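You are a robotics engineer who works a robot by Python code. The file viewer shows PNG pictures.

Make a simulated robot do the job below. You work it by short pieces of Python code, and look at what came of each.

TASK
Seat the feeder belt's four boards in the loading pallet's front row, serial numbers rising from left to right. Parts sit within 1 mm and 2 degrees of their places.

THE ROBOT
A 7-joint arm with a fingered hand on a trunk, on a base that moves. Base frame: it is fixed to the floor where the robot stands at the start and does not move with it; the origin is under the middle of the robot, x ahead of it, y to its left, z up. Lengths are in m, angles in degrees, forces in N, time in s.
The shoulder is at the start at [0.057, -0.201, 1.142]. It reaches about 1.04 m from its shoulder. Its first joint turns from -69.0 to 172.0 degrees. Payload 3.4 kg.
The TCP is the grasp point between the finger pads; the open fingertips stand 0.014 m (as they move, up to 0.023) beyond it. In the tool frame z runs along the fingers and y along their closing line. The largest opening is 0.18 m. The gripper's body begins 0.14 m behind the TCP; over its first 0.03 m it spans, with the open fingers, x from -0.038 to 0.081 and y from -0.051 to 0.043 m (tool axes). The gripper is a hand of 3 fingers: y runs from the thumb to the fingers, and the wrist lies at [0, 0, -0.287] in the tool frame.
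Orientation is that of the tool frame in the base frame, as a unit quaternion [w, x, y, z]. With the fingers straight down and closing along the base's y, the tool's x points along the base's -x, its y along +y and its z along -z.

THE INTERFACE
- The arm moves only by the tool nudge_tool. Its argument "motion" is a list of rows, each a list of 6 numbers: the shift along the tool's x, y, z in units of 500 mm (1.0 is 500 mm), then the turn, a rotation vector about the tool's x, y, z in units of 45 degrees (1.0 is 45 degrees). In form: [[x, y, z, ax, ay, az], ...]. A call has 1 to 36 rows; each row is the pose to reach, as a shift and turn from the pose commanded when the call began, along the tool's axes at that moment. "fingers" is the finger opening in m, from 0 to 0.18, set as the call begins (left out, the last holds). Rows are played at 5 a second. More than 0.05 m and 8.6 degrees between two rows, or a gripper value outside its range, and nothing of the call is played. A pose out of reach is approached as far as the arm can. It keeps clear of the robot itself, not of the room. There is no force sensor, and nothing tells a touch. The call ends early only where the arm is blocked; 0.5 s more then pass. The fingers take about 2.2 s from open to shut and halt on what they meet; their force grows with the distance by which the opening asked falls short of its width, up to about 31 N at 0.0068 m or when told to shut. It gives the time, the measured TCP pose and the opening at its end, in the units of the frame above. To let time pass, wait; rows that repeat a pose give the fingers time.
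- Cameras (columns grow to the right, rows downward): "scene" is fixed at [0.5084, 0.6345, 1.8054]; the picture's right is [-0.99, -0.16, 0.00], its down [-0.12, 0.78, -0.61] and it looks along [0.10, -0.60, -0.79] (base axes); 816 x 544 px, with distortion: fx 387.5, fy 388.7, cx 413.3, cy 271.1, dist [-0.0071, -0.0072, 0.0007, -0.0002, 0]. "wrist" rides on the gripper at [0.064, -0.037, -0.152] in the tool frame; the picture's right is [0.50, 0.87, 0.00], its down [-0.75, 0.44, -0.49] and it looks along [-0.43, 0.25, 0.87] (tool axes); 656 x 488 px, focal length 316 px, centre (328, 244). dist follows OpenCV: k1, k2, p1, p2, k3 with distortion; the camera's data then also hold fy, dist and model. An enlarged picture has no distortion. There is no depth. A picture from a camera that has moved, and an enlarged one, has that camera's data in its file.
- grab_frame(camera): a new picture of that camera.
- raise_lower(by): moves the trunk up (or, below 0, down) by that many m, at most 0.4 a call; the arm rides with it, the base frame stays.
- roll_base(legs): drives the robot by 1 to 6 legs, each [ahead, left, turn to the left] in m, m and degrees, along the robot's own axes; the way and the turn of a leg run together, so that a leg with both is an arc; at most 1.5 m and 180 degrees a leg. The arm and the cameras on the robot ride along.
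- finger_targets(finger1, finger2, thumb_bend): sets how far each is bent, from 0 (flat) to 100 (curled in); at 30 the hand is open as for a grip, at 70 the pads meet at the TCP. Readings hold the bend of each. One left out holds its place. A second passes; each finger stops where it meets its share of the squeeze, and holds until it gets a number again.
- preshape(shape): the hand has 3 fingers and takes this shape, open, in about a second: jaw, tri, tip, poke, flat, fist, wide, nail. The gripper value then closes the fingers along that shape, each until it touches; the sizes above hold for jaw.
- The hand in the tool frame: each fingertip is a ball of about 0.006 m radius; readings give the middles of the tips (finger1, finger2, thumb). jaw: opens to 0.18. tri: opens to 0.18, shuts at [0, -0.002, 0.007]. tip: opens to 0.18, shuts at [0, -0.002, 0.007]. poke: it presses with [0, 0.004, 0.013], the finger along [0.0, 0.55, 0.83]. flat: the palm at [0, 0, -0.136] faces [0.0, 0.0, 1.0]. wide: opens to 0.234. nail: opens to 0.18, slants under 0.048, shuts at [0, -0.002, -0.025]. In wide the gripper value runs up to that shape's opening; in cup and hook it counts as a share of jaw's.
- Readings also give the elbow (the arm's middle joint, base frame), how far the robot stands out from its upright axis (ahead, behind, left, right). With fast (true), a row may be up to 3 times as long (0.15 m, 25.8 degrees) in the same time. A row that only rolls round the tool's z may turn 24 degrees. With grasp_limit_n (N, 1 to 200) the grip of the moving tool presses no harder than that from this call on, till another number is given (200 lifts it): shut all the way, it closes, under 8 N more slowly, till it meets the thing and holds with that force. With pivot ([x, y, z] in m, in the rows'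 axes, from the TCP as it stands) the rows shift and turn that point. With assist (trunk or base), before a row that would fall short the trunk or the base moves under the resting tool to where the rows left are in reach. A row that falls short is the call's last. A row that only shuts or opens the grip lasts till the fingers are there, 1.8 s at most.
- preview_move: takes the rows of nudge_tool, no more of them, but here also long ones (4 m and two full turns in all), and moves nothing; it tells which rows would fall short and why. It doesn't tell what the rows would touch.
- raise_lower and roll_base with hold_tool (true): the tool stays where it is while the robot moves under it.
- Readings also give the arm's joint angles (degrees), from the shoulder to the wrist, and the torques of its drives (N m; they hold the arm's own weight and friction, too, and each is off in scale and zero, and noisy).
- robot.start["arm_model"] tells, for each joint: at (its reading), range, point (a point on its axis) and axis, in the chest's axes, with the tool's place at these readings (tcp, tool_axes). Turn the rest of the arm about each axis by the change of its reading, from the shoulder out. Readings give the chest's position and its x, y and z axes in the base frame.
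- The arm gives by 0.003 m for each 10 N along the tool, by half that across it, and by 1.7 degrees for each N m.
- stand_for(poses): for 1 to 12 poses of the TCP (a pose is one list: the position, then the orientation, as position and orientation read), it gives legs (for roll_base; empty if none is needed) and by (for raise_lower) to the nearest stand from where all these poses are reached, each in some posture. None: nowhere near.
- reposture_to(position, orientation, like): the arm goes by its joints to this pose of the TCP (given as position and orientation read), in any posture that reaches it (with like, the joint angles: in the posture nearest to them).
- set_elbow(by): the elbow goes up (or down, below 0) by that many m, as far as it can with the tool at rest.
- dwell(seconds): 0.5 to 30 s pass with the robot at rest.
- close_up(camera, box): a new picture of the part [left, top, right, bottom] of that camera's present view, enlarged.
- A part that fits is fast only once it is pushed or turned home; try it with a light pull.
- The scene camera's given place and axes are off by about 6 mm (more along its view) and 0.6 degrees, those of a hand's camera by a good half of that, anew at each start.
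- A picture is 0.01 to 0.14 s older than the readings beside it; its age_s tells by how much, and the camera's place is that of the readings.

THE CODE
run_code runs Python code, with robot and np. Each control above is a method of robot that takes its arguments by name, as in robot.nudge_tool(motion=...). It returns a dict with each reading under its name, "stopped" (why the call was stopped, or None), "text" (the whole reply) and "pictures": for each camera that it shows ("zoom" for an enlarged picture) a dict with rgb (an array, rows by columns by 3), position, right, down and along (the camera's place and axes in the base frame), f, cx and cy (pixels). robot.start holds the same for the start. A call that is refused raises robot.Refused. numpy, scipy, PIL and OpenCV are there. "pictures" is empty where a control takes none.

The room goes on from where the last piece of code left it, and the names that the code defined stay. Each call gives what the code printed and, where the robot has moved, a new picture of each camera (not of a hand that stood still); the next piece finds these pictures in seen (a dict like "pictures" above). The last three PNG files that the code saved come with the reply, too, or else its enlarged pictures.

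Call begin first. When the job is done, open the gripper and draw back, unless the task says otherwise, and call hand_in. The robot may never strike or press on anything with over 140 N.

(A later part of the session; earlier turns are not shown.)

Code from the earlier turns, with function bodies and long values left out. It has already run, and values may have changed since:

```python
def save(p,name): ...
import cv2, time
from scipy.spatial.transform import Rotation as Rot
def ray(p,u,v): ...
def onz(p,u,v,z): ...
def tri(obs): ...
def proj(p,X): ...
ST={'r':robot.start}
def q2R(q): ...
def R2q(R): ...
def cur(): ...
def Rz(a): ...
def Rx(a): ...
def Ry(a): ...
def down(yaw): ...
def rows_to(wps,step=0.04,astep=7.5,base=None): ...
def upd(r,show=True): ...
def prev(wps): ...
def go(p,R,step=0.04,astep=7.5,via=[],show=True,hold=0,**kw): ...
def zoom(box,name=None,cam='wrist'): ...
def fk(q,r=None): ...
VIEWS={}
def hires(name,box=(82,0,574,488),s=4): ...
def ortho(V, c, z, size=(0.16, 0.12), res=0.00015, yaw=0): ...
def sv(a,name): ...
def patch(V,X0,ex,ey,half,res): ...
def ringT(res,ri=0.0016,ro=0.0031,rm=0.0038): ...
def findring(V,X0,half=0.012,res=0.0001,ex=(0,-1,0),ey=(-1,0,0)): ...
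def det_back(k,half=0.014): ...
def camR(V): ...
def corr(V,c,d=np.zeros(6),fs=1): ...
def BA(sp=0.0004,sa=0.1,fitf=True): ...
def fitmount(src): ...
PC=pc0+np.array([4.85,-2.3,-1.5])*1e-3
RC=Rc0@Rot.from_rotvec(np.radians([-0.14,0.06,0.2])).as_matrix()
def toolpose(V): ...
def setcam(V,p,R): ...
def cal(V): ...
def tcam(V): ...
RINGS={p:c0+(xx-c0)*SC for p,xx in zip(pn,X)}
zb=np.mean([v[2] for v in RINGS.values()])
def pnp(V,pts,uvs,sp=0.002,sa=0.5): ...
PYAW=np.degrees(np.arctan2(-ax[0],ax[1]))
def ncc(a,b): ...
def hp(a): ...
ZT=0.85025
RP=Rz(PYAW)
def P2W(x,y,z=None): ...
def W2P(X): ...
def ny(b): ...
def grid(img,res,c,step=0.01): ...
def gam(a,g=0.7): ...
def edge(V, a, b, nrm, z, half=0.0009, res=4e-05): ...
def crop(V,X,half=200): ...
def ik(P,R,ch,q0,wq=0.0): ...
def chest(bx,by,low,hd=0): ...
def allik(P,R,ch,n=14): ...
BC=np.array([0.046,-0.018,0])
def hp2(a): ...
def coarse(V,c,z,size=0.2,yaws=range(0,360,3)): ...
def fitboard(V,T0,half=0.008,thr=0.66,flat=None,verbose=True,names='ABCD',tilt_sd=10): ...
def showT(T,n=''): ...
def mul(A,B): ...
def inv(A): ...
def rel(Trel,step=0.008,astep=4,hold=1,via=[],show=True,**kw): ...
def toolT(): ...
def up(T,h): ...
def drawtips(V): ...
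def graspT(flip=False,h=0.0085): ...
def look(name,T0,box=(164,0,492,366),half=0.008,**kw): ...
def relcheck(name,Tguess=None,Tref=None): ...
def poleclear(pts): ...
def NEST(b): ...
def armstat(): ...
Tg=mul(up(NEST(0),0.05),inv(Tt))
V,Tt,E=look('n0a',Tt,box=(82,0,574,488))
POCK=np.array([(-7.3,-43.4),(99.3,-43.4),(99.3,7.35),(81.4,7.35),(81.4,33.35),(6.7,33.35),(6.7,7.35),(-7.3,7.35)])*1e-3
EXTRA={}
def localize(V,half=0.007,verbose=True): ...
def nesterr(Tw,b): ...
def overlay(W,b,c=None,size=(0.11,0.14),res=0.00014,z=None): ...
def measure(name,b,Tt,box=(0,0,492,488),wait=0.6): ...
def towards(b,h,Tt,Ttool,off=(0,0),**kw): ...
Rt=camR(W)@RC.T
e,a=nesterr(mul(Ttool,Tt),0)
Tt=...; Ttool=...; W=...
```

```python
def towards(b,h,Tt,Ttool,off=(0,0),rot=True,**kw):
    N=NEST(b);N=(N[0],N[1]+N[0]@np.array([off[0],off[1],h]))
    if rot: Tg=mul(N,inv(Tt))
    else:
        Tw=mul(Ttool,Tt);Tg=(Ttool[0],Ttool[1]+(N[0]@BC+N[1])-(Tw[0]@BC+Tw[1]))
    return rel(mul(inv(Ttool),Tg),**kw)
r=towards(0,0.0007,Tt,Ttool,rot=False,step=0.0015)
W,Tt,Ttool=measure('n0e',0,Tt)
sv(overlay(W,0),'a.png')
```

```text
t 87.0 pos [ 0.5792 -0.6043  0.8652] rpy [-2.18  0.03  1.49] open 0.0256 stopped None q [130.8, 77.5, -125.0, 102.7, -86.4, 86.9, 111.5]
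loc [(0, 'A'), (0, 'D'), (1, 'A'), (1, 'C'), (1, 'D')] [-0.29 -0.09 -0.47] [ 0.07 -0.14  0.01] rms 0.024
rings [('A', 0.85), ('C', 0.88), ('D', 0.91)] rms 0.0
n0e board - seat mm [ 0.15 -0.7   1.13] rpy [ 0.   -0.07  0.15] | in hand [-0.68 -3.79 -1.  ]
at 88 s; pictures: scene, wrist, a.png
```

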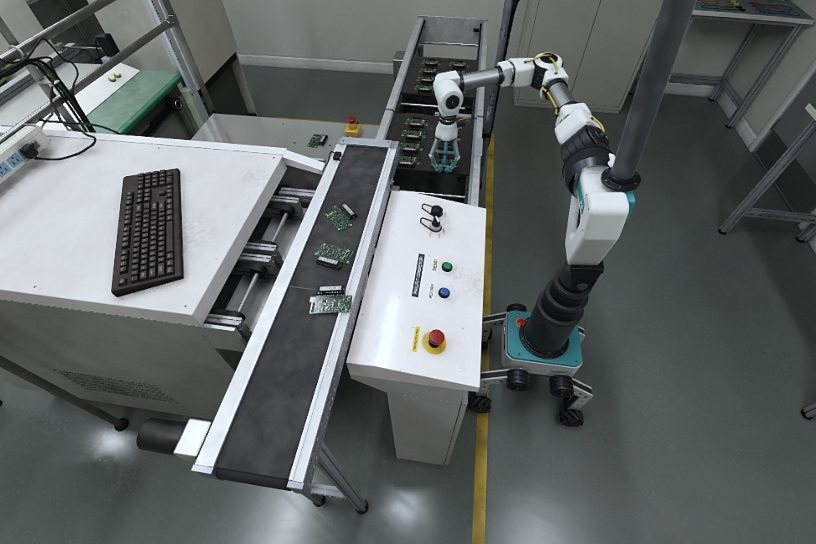

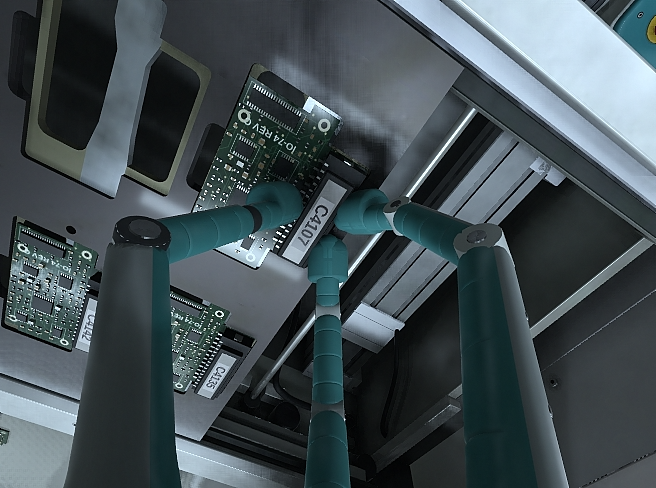

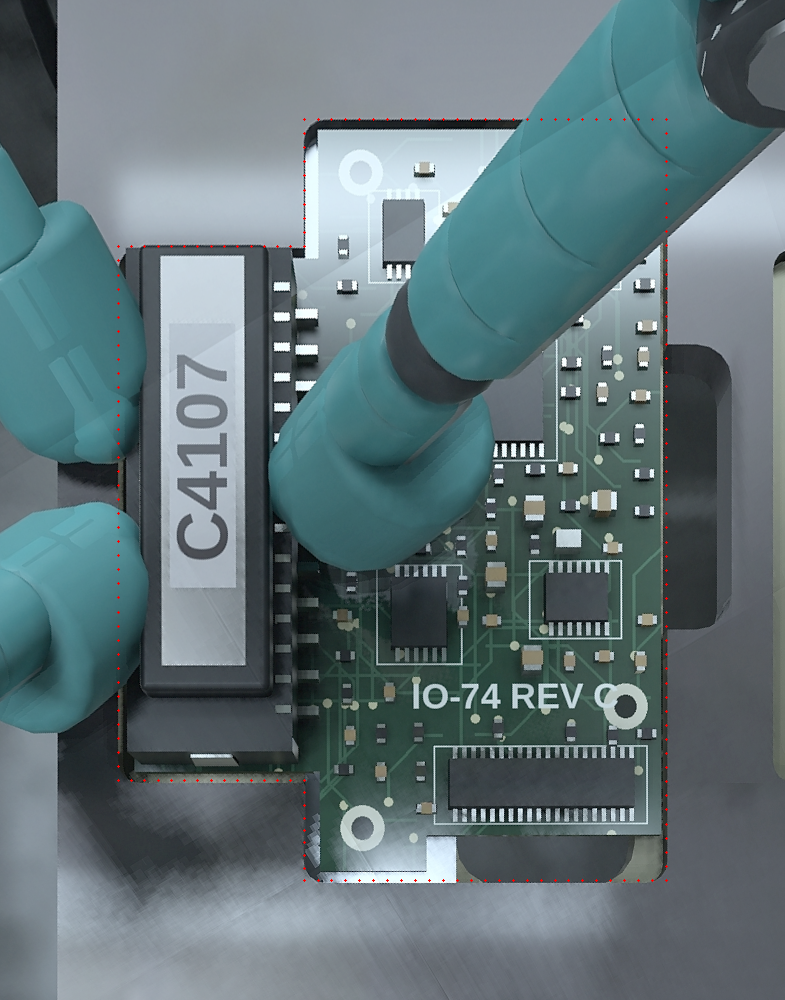

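```python
W,Tt,Ttool=measure('n0f',0,Tt,wait=2)
e,a=nesterr(mul(Ttool,Tt),0)
r=towards(0,0.0006,Tt,Ttool,rot=False,off=e[:2]*0.5e-3,step=0.0015)
W,Tt,Ttool=measure('n0g',0,Tt,wait=1.5)
sv(np.zeros((8,8,3),np.uint8),'a.png')
```

```text
loc [(0, 'A'), (0, 'D'), (1, 'A'), (1, 'C'), (1, 'D')] [-0.29 -0.04 -0.49] [ 0.06 -0.14  0.01] rms 0.032
rings [('A', 0.85), ('C', 0.88), ('D', 0.91)] rms 0.0
n0f board - seat mm [ 0.2  -0.65  1.18] rpy [-0.02 -0.07  0.15] | in hand [-0.68 -3.79 -0.99]
t 90.0 pos [ 0.579  -0.6038  0.8647] rpy [-2.29  0.03  1.49] open 0.0256 stopped None q [130.8, 77.5, -125.0, 102.8, -86.4, 86.9, 111.7]
loc [(0, 'A'), (0, 'D'), (1, 'A'), (1, 'C'), (1, 'D')] [ 0.04 -0.54 -0.21] [ 0.04 -0.13  0.05] rms 0.025
rings [('A', 0.85), ('C', 0.88), ('D', 0.89)] rms 0.0
n0g board - seat mm [-0.1   0.09  0.59] rpy [-0.08 -0.09  0.15] | in hand [-0.67 -3.77 -0.95]
at 92 s; pictures: scene, wrist, a.png
```

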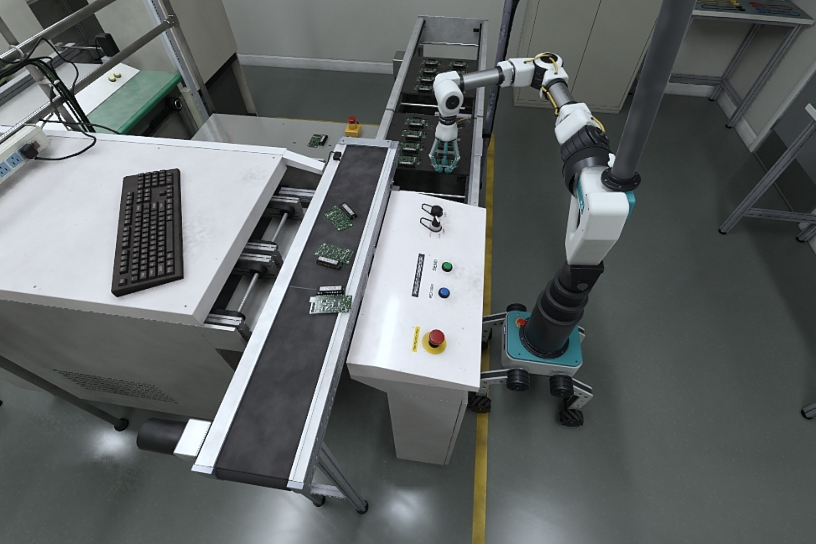

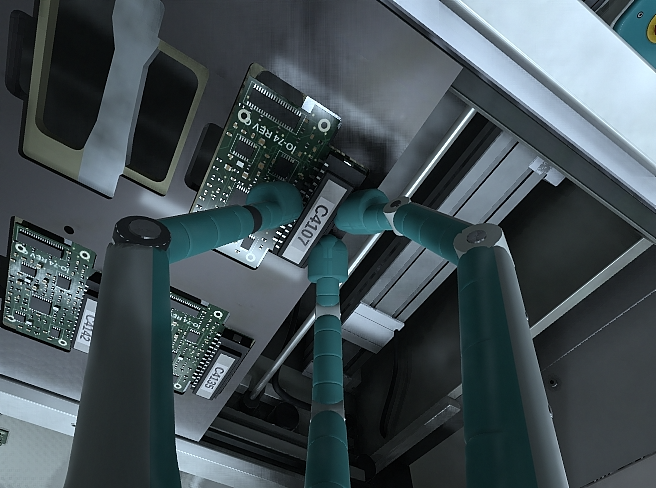

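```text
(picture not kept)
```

```python
def vmove(dz,Ttool,**kw):
    return rel((np.eye(3),Ttool[0].T@np.array([0,0,dz])),**kw)
r=vmove(-0.0009,Ttool)
W,Tt,Ttool=measure('n0h',0,Tt,wait=1)
sv(overlay(W,0),'a.png')
```

```text
t 92.0 pos [ 0.5777 -0.6036  0.8643] rpy [-2.29 -0.08  1.49] open 0.0255 stopped None q [130.7, 77.5, -125.0, 102.8, -86.5, 86.8, 111.6]
loc [(0, 'A'), (0, 'D'), (1, 'A'), (1, 'C'), (1, 'D')] [ 0.51  0.12 -0.84] [ 0.01 -0.15  0.03] rms 0.025
rings [('A', 0.84), ('C', 0.88), ('D', 0.91)] rms 0.0
n0h board - seat mm [-0.13 -0.07  0.08] rpy [0.   0.03 0.15] | in hand [-0.75 -3.82 -1.16]
at 93 s; pictures: scene, wrist, a.png
```

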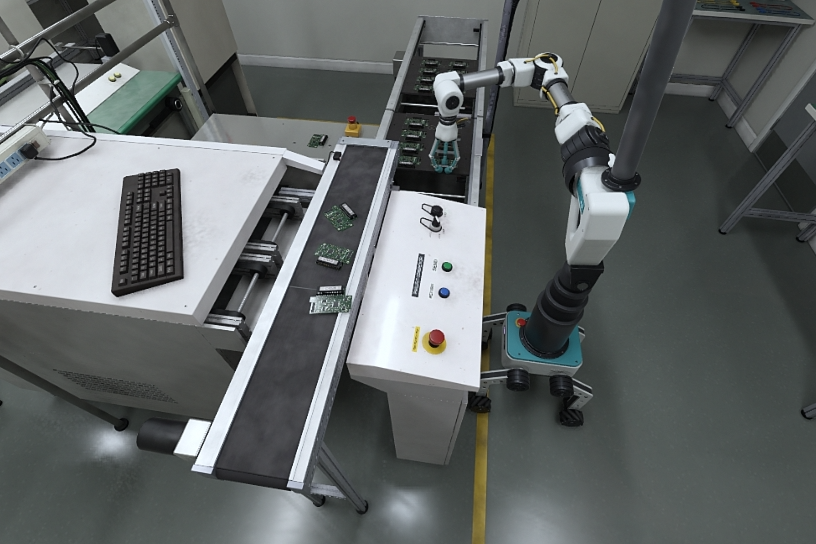

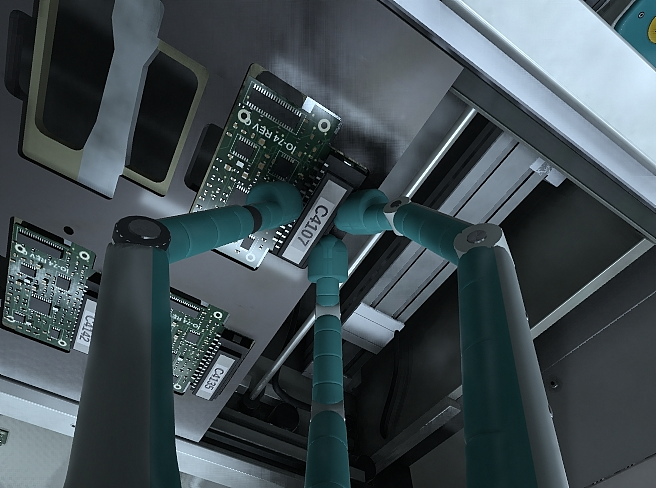

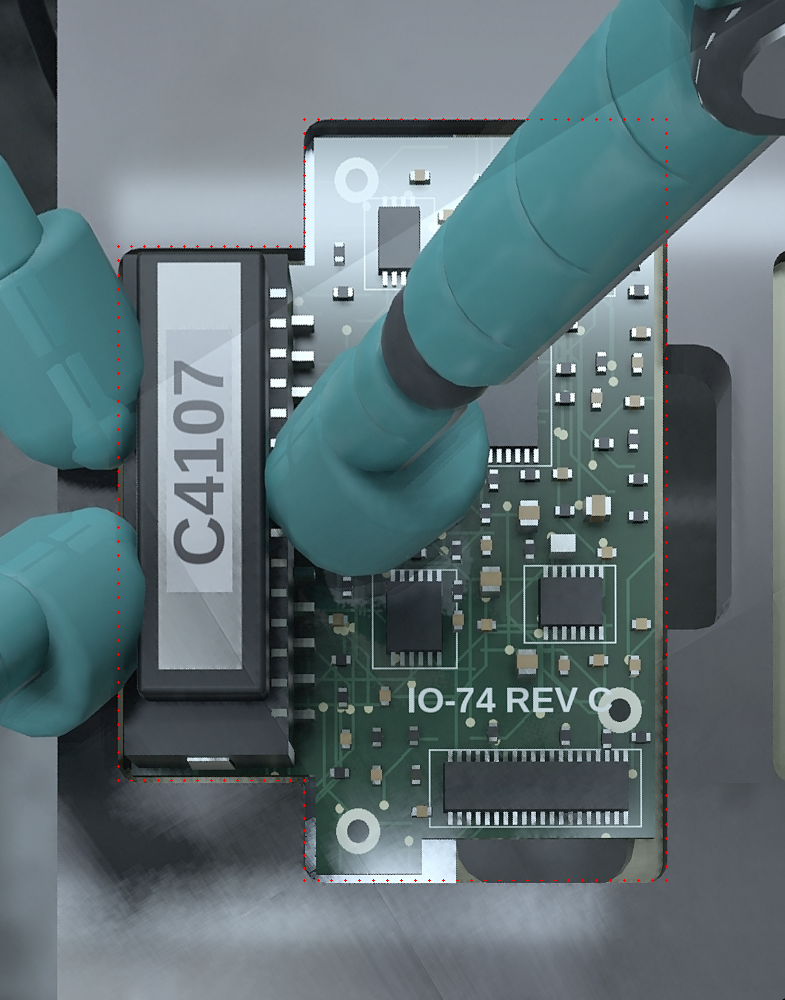

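```python
r=upd(robot.nudge_tool(motion=[[0]*6]*5,fingers=0.036));print(r['fingertips'])
W,Tt,Ttool=measure('n0i',0,Tt,wait=1)
sv(drawtips(VIEWS['n0i'])[300:1300,800:1700],'a.png')
```

```text
t 95.5 pos [ 0.5776 -0.604   0.8642] rpy [-2.41 -0.09  1.38] open 0.0347 stopped None q [130.7, 77.5, -125.0, 102.8, -86.6, 86.8, 111.7]
[[0.0137, 0.0088, 0.0054], [-0.0145, 0.0094, 0.0058], [-0.0004, -0.0271, 0.007]]
loc [(0, 'A'), (0, 'D'), (1, 'A'), (1, 'C'), (1, 'D')] [ 1.1   0.13 -1.21] [0.06 0.01 0.11] rms 0.03
rings [('A', 0.84), ('C', 0.88), ('D', 0.91)] rms 0.0
n0i board - seat mm [-0.16 -0.13  0.07] rpy [-0.04  0.01  0.12] | in hand [-0.86 -3.8  -1.45]
at 96 s; pictures: scene, wrist, a.png
```

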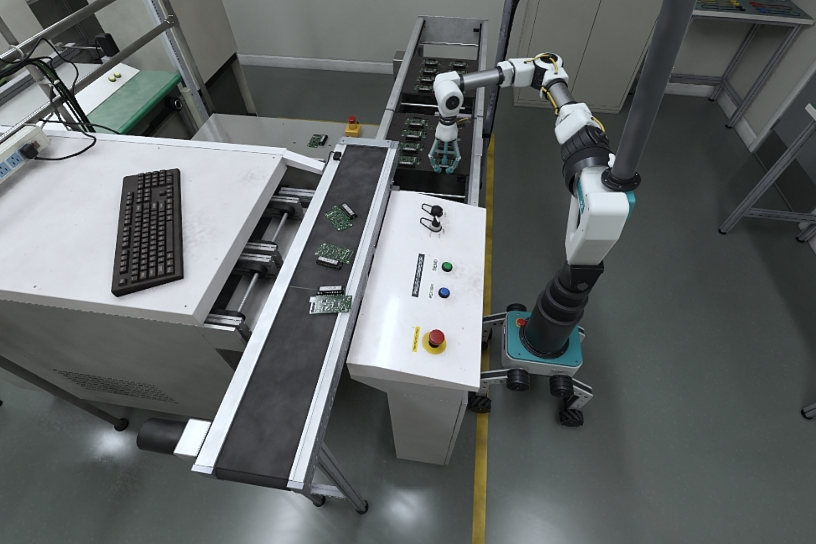

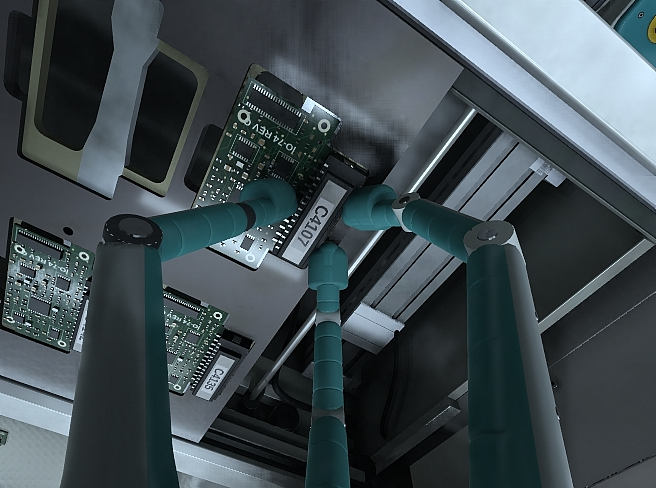

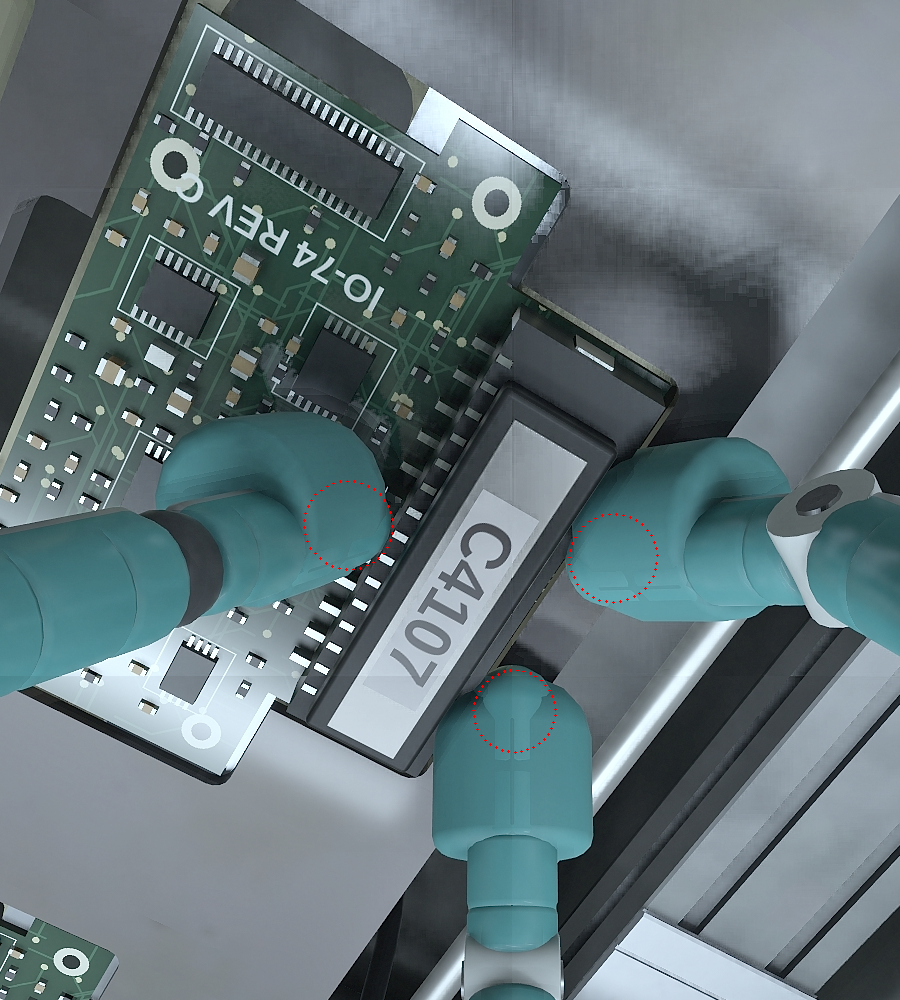

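```python
r=vmove(0.03,Ttool,step=0.004)
p,R=cur()
r=go([p[0]+0.02,p[1]-0.03,0.94],down(0),step=0.02,fingers=0.16,hold=5)
def verify(name,bs,box=(0,0,574,488)):
    upd(robot.dwell(seconds=0.6),False)
    V=hires(name,box=box);W=localize(V);out={}
    for b in bs:
        Tw=fitboard(W,NEST(b),half=0.006)
        if Tw is None: continue
        e,a=nesterr(Tw,b);print('nest',b,'board - seat mm',e.round(2),'rpy',a.round(2));out[b]=Tw
    return W,out
W,o=verify('v0',[0])
sv(overlay(W,0),'a.png')
```

```text
t 98.4 pos [ 0.5793 -0.6043  0.8927] rpy [-2.18 -0.09  1.38] open 0.0325 stopped None q [132.4, 77.4, -122.7, 102.4, -85.2, 90.6, 111.3]
t 100.3 pos [ 0.5974 -0.6338  0.9402] rpy [-0.11  0.34 -0.11] open 0.1593 stopped None q [134.1, 76.1, -119.4, 93.4, -81.9, 96.0, 105.4]
loc [(0, 'A'), (0, 'B'), (0, 'C'), (0, 'D'), (1, 'A'), (1, 'B'), (1, 'D'), (2, 'B'), (2, 'C'), (2, 'D')] [ 1.01 -0.13 -0.03] [-0.02 -0.06  0.15] rms 0.086
too few rings []
at 101 s; pictures: scene, wrist, a.png
```

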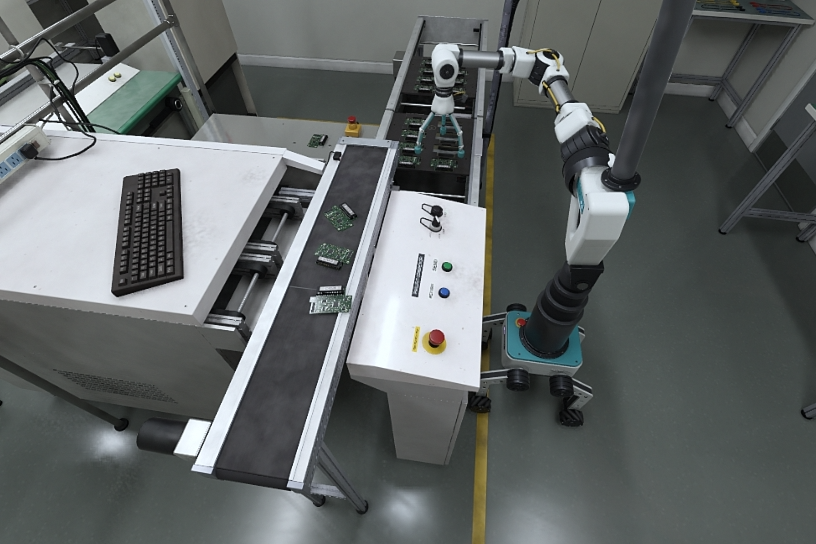

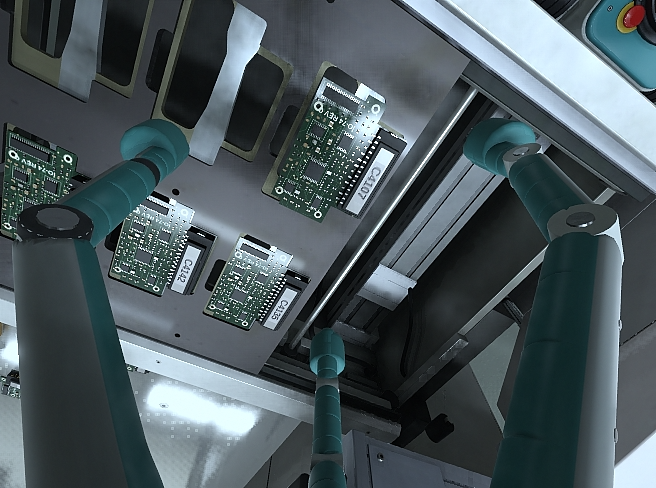

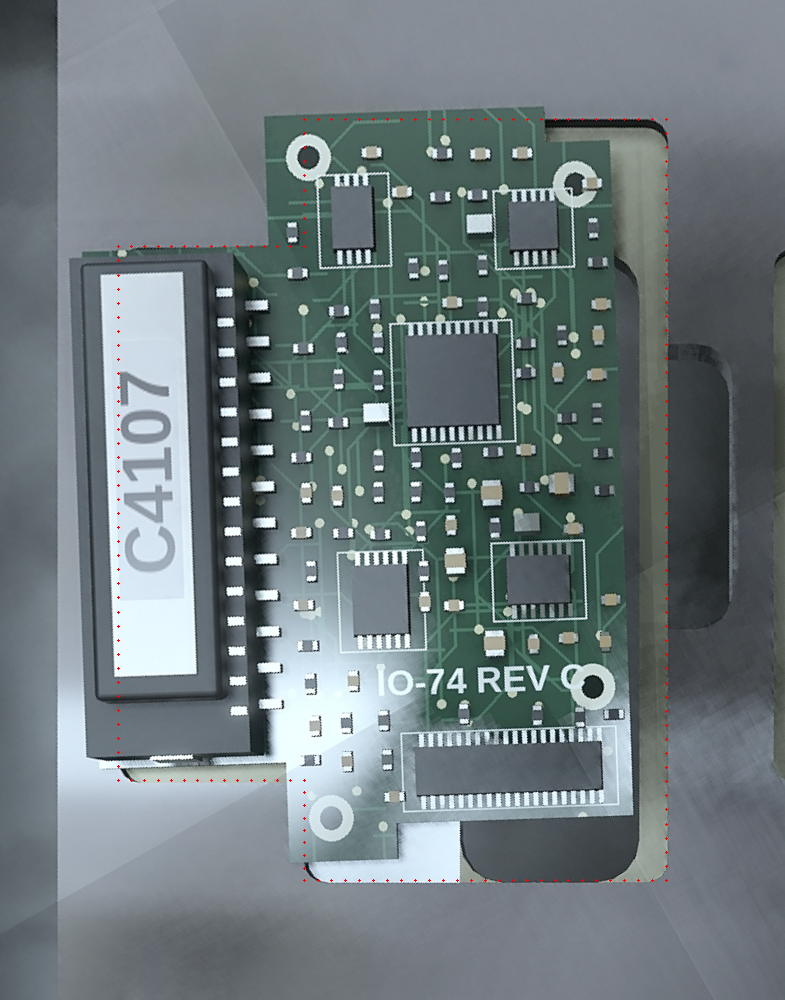

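```python
LOG=[]
_upd=upd
def upd(r,show=True):
    LOG.append({k:v for k,v in r.items() if k not in('pictures',)});return _upd(r,show)
T,sc=coarse(W,NEST(0)[1]+[0.046,-0.014,0],0.851,size=0.14,yaws=range(-6,9,1));T=fitboard(W,T);showT(T);print(nesterr(T,0));T07=T
def ft(tag): 
    r=ST['r'];print(tag,r['t'],'open',r['opening'],r['bend'],(np.array(r['fingertips'])*1e3).round(1).tolist())
Z6=[[0]*6]
for f in [0.048,0.02,0.036,0.05]:
    upd(robot.nudge_tool(motion=Z6,fingers=f),False);ft(f)
    upd(robot.dwell(seconds=1),False);ft('   later')
for b in [64,62,60,58]:
    upd(robot.finger_targets(finger1=b,finger2=b,thumb_bend=b),False);ft('bend %d'%b)
sv(np.zeros((8,8,3),np.uint8),'a.png')
```

```text
rings [('A', 0.92), ('B', 0.76), ('C', 0.85), ('D', 0.83)] rms 0.037
 conn [ 0.5796 -0.6074  0.8519] rpy [0.   0.11 2.47]
(array([1.9606, 4.8506, 3.2257]), array([0.0022, 0.1135, 1.9986]))
0.048 103.3 open 0.0492 [60.0, 60.0, 59.0] [[26.0, 14.5, 7.2], [-25.4, 15.6, 7.5], [-1.0, -29.4, 6.4]]
   later 104.3 open 0.0479 [60.0, 59.0, 59.0] [[26.0, 14.5, 7.2], [-26.9, 15.1, 7.3], [-0.2, -31.4, 7.2]]
0.02 105.7 open 0.0196 [66.0, 66.0, 65.0] [[13.4, 7.7, 7.1], [-13.1, 6.9, 7.2], [-0.1, -15.8, 6.3]]
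   later 106.7 open 0.0201 [66.0, 66.0, 65.0] [[14.2, 7.8, 6.9], [-14.2, 7.5, 6.5], [-0.1, -15.8, 6.3]]
0.036 107.4 open 0.0362 [62.0, 62.0, 62.0] [[21.4, 11.0, 6.9], [-20.6, 12.0, 7.0], [-0.5, -24.4, 7.3]]
   later 108.4 open 0.0362 [62.0, 62.0, 62.0] [[21.4, 11.0, 6.9], [-20.6, 12.0, 7.0], [-0.5, -24.4, 7.3]]
0.05 109.0 open 0.0497 [59.0, 59.0, 59.0] [[26.4, 15.6, 6.6], [-26.9, 15.4, 6.2], [0.9, -31.3, 7.6]]
   later 110.0 open 0.0501 [59.0, 59.0, 59.0] [[26.4, 15.6, 6.6], [-26.9, 15.4, 6.2], [0.9, -31.3, 7.6]]
bend 64 110.9 open 0.0197 [64.0, 64.0, 64.0] [[16.9, 10.3, 6.9], [-17.2, 10.2, 7.1], [0.7, -20.5, 7.3]]
bend 62 111.8 open 0.027 [62.0, 62.0, 62.0] [[21.1, 11.9, 6.9], [-21.0, 11.9, 6.6], [0.0, -24.0, 6.7]]
bend 60 112.7 open 0.0352 [60.0, 60.0, 60.0] [[25.0, 14.3, 6.8], [-24.8, 14.1, 7.0], [0.2, -29.4, 7.6]]
bend 58 113.6 open 0.0469 [57.0, 57.0, 57.0] [[31.0, 18.3, 7.0], [-30.6, 18.3, 6.8], [1.0, -36.7, 6.9]]
at 114 s; pictures: scene, wrist, a.png
```

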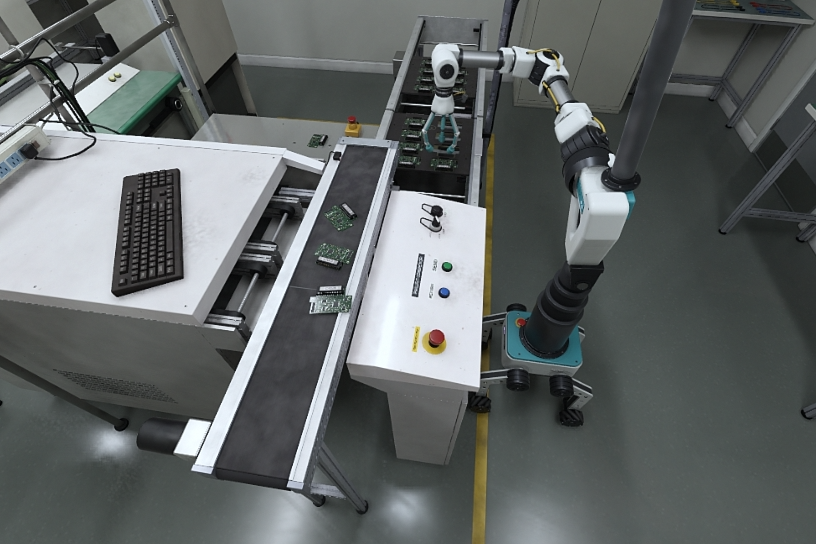

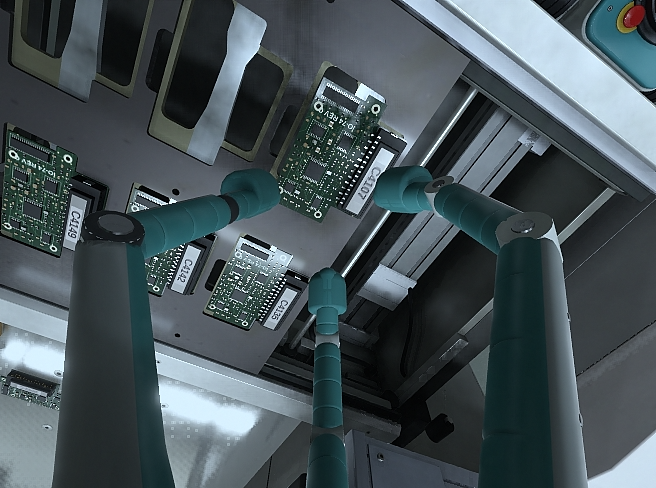

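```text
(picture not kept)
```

```python
def graspT(flip=False,h=0.0085):
    if not flip: return down(0),np.array([0.045,0.020+0.0078,h+0.0075])
    return down(180),np.array([0.045,0.020-0.0078,h+0.0075])
def noroll(E):
    return Rz(Rot.from_matrix(E[0]).as_rotvec(degrees=True)[2]),E[1]
def hover(TB,name,box=(164,0,492,366)):
    G=mul(TB,up(graspT(),0.022))
    go(G[1],G[0],step=0.015,fingers=0.050,hold=5,via=[(G[1]+[0,0,0.015],G[0])])
    upd(robot.dwell(seconds=0.6),False)
    return look(name,mul(inv(toolT()),TB),box=box)
def descend(Tt,E,name):
    rel(E,step=0.005,hold=2);upd(robot.dwell(seconds=0.6),False)
    return look(name,mul(inv(E),Tt))
V,Tt,E=hover(T07,'r1')
V,Tt,E=descend(Tt,E,'r2')
sv(drawtips(V)[300:1300,200:1100],'a.png')
```

```text
t 115.9 pos [ 0.5812 -0.6     0.8882] rpy [-0.23  0.12  2.63] open 0.0493 stopped None q [129.4, 77.6, -120.0, 101.2, -84.0, 90.0, 109.1]
rings [('A', 0.9), ('C', 0.89), ('D', 0.95)] rms 0.0
r1 to grasp [ 1.96  0.56 21.85] [-0.02 -0.04  0.23] tips [[0.0275, 0.0161, 0.0074], [-0.027, 0.0158, 0.0072], [0.0005, -0.0323, 0.0079]]
t 118.0 pos [ 0.5795 -0.5988  0.869 ] rpy [-0.23  0.12  2.63] open 0.0493 stopped None q [128.2, 77.9, -122.1, 101.8, -84.9, 87.0, 109.3]
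rings [('A', 0.86), ('C', 0.89), ('D', 0.94)] rms 0.0
r2 to grasp [-0.12  0.16  0.3 ] [-0.09 -0.01  0.24] tips [[0.0275, 0.0161, 0.0074], [-0.027, 0.0158, 0.0072], [0.0005, -0.0323, 0.0079]]
at 119 s; pictures: scene, wrist, a.png
```

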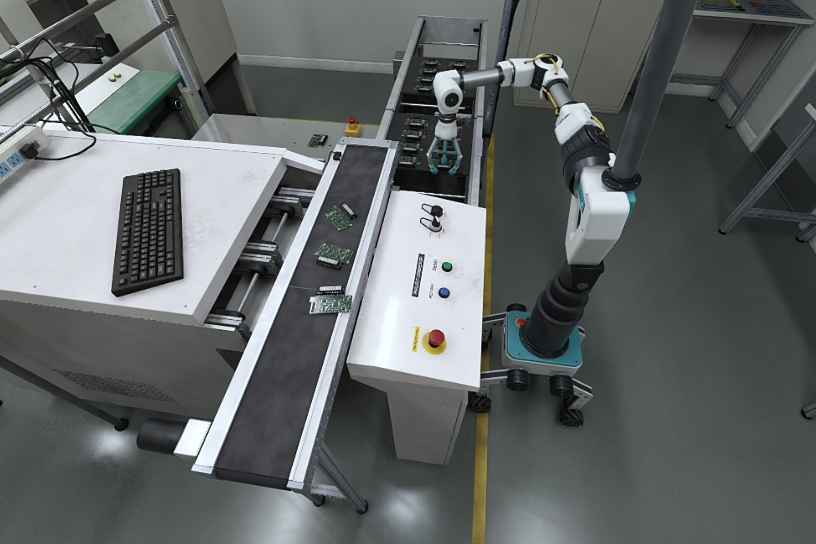

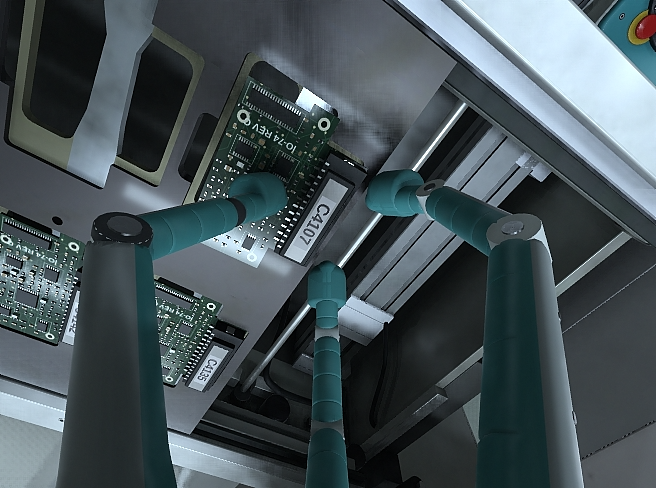

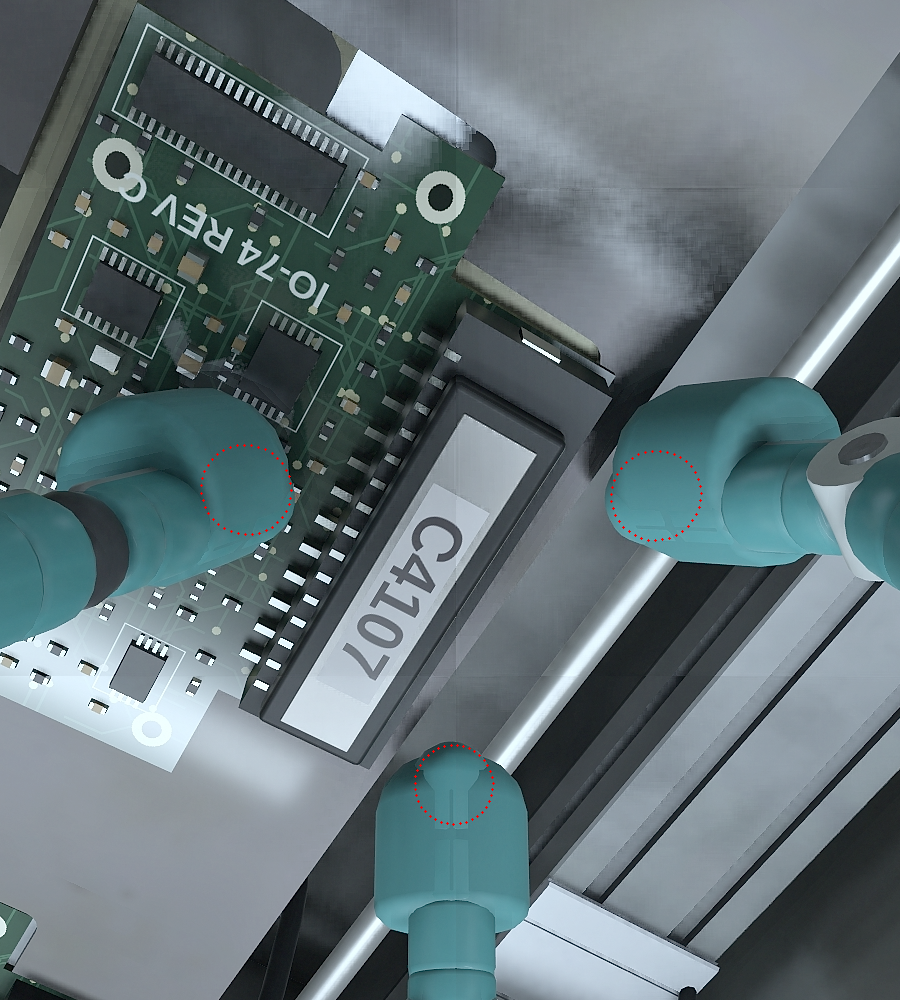

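```python
for f in [0.040,0.036,0.032,0.028,0.024,0.020]:
    upd(robot.nudge_tool(motion=Z6*3,fingers=f),False);upd(robot.dwell(seconds=0.6),False);ft(f)
    V,Tt,E=look('rc',Tt,box=(164,61,492,305),verbose=False)
sv(drawtips(V)[100:976,200:1100],'a.png')
```

```text
0.04 120.2 open 0.0414 [61.0, 61.0, 61.0] [[23.4, 12.8, 7.0], [-22.2, 12.9, 7.8], [-0.7, -25.8, 6.9]]
rc to grasp [-0.1   0.15  0.33] [-0.09 -0.01  0.24] tips [[0.0234, 0.0128, 0.007], [-0.0222, 0.0129, 0.0078], [-0.0007, -0.0258, 0.0069]]
0.036 121.8 open 0.0359 [62.0, 62.0, 62.0] [[20.9, 13.0, 7.8], [-22.7, 12.2, 8.3], [-0.1, -24.0, 6.9]]
rc to grasp [-0.3   1.59  0.32] [-0.1  -0.01  0.21] tips [[0.0209, 0.013, 0.0078], [-0.0227, 0.0122, 0.0083], [-0.0001, -0.024, 0.0069]]
0.032 123.7 open 0.0303 [64.0, 64.0, 63.0] [[15.9, 10.0, 6.6], [-17.7, 10.1, 7.0], [0.3, -22.0, 6.4]]
rc to grasp [-0.09  1.7   0.53] [-0.09 -0.04 -0.41] tips [[0.0159, 0.01, 0.0066], [-0.0177, 0.0101, 0.007], [0.0003, -0.022, 0.0064]]
0.028 125.7 open 0.0283 [65.0, 65.0, 63.0] [[14.7, 8.8, 6.4], [-15.0, 9.1, 7.2], [1.2, -21.6, 7.2]]
rc to grasp [-0.18  1.73  0.23] [-0.08 -0.   -0.37] tips [[0.0147, 0.0088, 0.0064], [-0.015, 0.0091, 0.0072], [0.0012, -0.0216, 0.0072]]
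0.024 127.6 open 0.0265 [68.0, 68.0, 63.0] [[10.2, 7.0, 6.0], [-10.7, 6.8, 5.0], [1.2, -21.6, 7.2]]
rc to grasp [-0.78  0.34 -0.29] [-0.57 -0.18  0.96] tips [[0.0102, 0.007, 0.006], [-0.0107, 0.0068, 0.005], [0.0012, -0.0216, 0.0072]]
0.02 128.9 open 0.0266 [68.0, 68.0, 63.0] [[10.0, 7.0, 5.8], [-10.7, 6.8, 5.0], [1.2, -21.6, 7.2]]
rc to grasp [-0.81  0.05 -0.56] [-0.95 -0.37  1.  ] tips [[0.01, 0.007, 0.0058], [-0.0107, 0.0068, 0.005], [0.0012, -0.0216, 0.0072]]
at 129 s; pictures: scene, wrist, a.png
```

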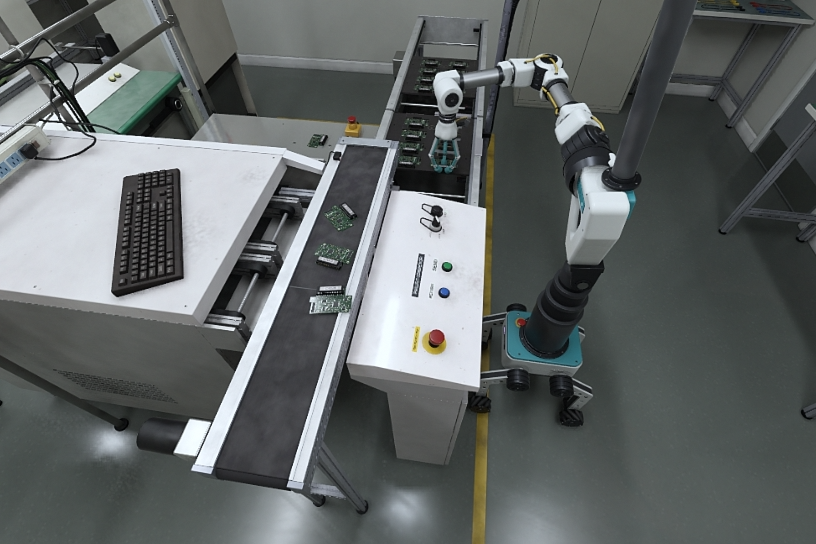

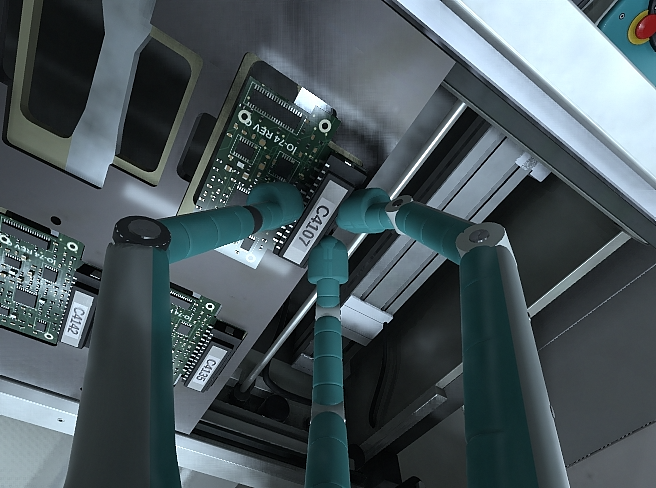

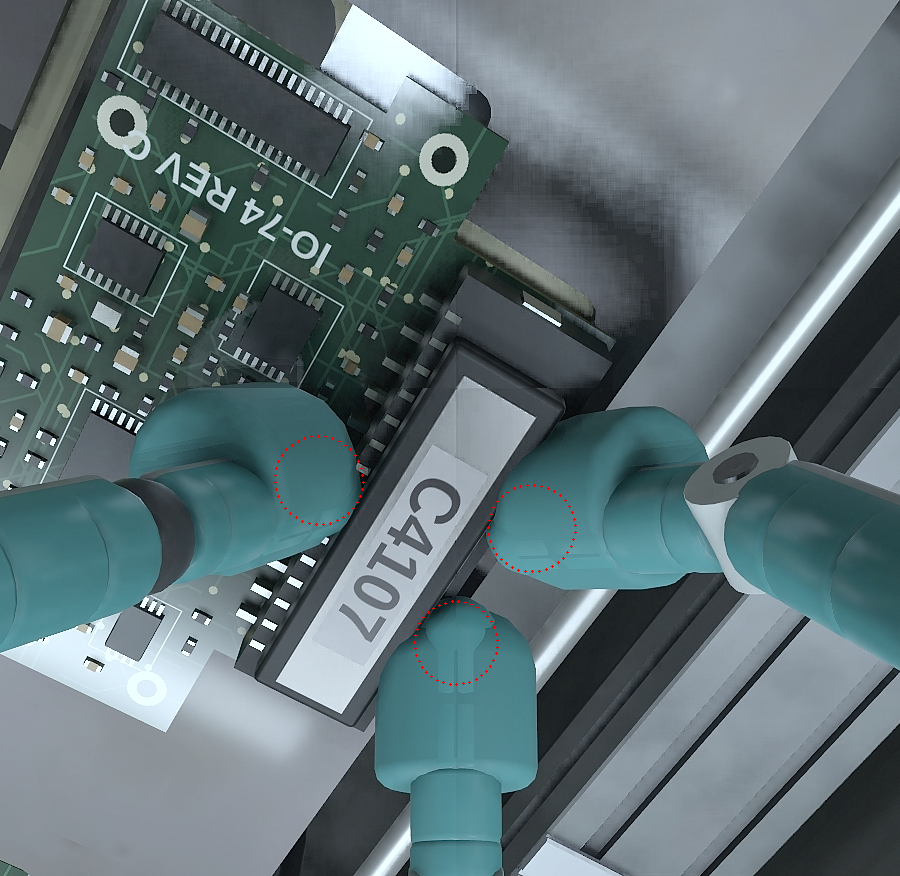

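```python
W,Tt,Ttool=measure('m',0,Tt)
r=vmove(0.008,Ttool,step=0.003)
W,Tt,Ttool=measure('m',0,Tt)
def settle(b,Tt,Ttool,h,tol=0.35,n=5,rotfirst=True):
    for i in range(n):
        e,a=nesterr(mul(Ttool,Tt),b)
        big=max(abs(e[:2]))>1.2
        rot=(abs(a[2])>0.45 or max(abs(a[:2]))>0.35)
        if max(abs(e[:2]))<tol and abs(e[2]-h*1e3)<0.7 and not rot: break
        towards(b,h,Tt,Ttool,rot=rot,off=e[:2]*(0 if big else 0.4e-3),step=0.003,show=False)
        W,Tt,Ttool=measure('m',b,Tt,wait=0.8)
    return Tt,Ttool
_loc=localize;_fit=fitboard
def measure(name,b,Tt,box=(0,0,492,488),wait=0.6):
    if wait: upd(robot.dwell(seconds=wait),False)
    V=hires(name,box=box);W=localize(V,verbose=False)
    Tt=fitboard(tcam(V),Tt,half=0.007,verbose=False)
    Rt=camR(W)@RC.T;Ttool=(Rt,W['position']-Rt@PC)
    Tw=mul(Ttool,Tt);e,a=nesterr(Tw,b);E=mul(Tt,graspT());ST['W']=W
    print(name,'board - seat mm',e.round(2),'rpy',a.round(2),'| in hand',(E[1]*1e3).round(2),Rot.from_matrix(E[0]).as_rotvec(degrees=True).round(2),'open',ST['r']['opening'])
    return W,Tt,Ttool
Tt,Ttool=settle(0,Tt,Ttool,0.0055,tol=0.6)
sv(overlay(ST['W'],0),'a.png')
```

```text
loc [(0, 'D'), (1, 'A'), (1, 'D')] [ 0.22 -0.67 -0.29] [-0.04 -0.01  0.06] rms 0.009
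rings [('A', 0.88), ('C', 0.89), ('D', 0.94)] rms 0.0
m board - seat mm [1.88 5.8  3.16] rpy [ 0.53 -0.18  1.15] | in hand [-0.86  0.18 -0.57]
t 130.5 pos [ 0.5787 -0.5997  0.8754] rpy [-0.23  0.01  2.64] open 0.0277 stopped None q [128.7, 78.0, -121.4, 101.8, -84.6, 88.1, 109.3]
loc [(0, 'D'), (1, 'A'), (1, 'C'), (1, 'D')] [0.44 0.18 0.68] [ 0.03 -0.01  0.06] rms 0.02
rings [('A', 0.88), ('C', 0.89), ('D', 0.94)] rms 0.0
m board - seat mm [ 1.46  5.19 11.43] rpy [ 0.41 -0.12  1.14] | in hand [-0.86  0.21 -0.59]
m board - seat mm [0.54 0.57 5.38] rpy [ 0.1  -0.06 -0.46] | in hand [-0.87  0.21 -0.59] [-0.61 -0.13  1.07] open 0.0277
m board - seat mm [-0.22  0.25  5.75] rpy [ 0.18 -0.02  0.04] | in hand [-0.86  0.2  -0.61] [-0.63 -0.13  1.07] open 0.0277
at 134 s; pictures: scene, wrist, a.png
```

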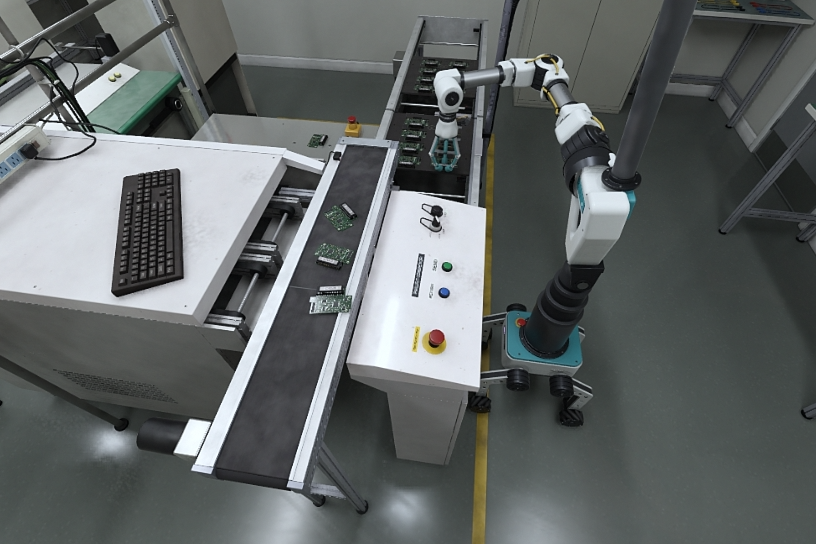

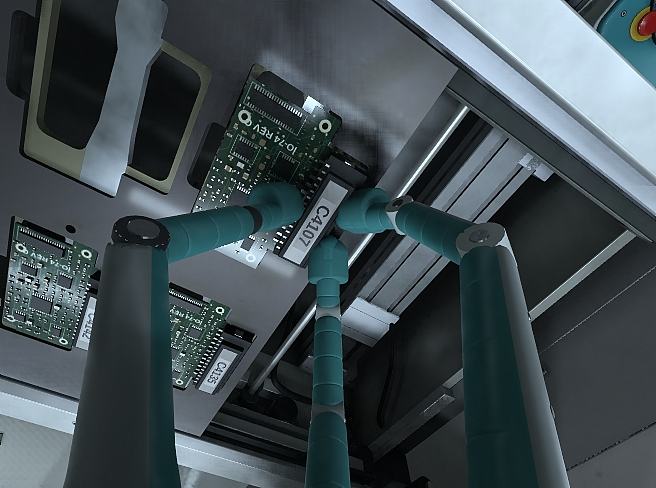

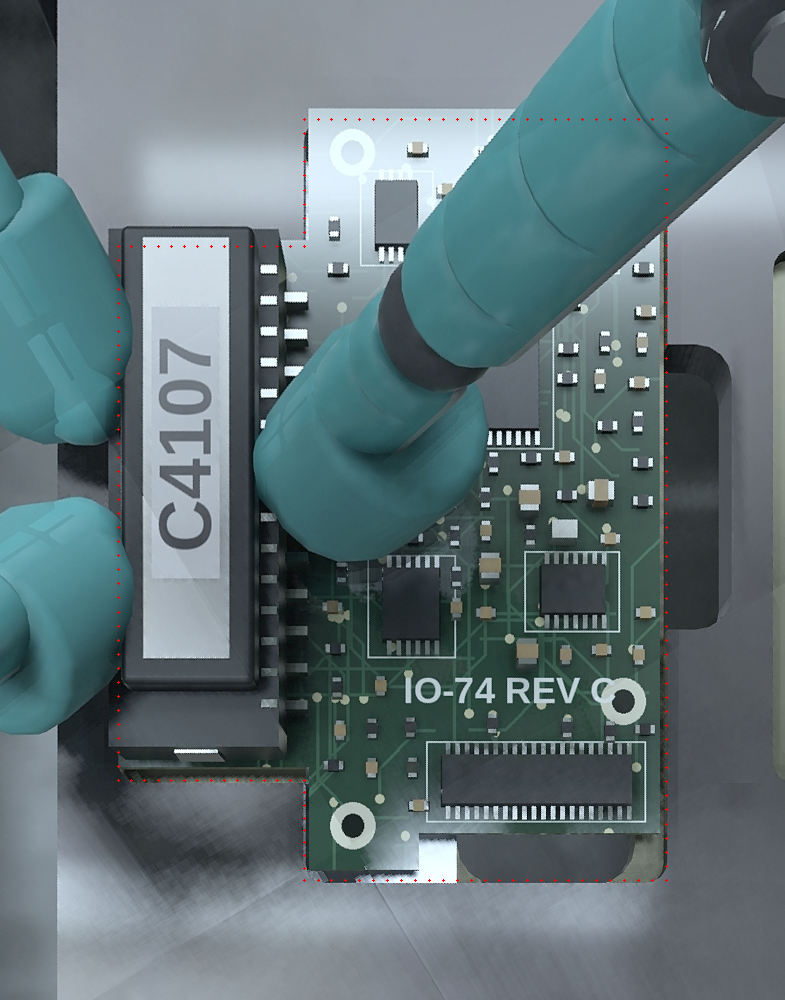

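```python
def seat(b,Tt,Ttool):
    Tt,Ttool=settle(b,Tt,Ttool,0.0010,tol=0.3,n=6)
    for i in range(3):
        e,a=nesterr(mul(Ttool,Tt),b)
        if e[2]<0.2: break
        vmove(-(e[2]+0.25)*1e-3,Ttool,show=False)
        W,Tt,Ttool=measure('m',b,Tt,wait=0.8)
    return Tt,Ttool
Tt,Ttool=seat(0,Tt,Ttool)
sv(overlay(ST['W'],0),'a.png')
```

```text
m board - seat mm [-0.36 -0.1   0.65] rpy [ 0.18 -0.01  0.04] | in hand [-0.85  0.2  -0.6 ] [-0.62 -0.14  1.07] open 0.0277
m board - seat mm [-0.29 -0.09  0.69] rpy [ 0.19 -0.    0.04] | in hand [-0.87  0.2  -0.6 ] [-0.63 -0.12  1.07] open 0.0277
m board - seat mm [ 0.53 -0.16  0.19] rpy [0.07 0.01 0.03] | in hand [-0.86  0.22 -0.61] [-0.52 -0.12  1.08] open 0.0277
at 138 s; pictures: scene, wrist, a.png
```

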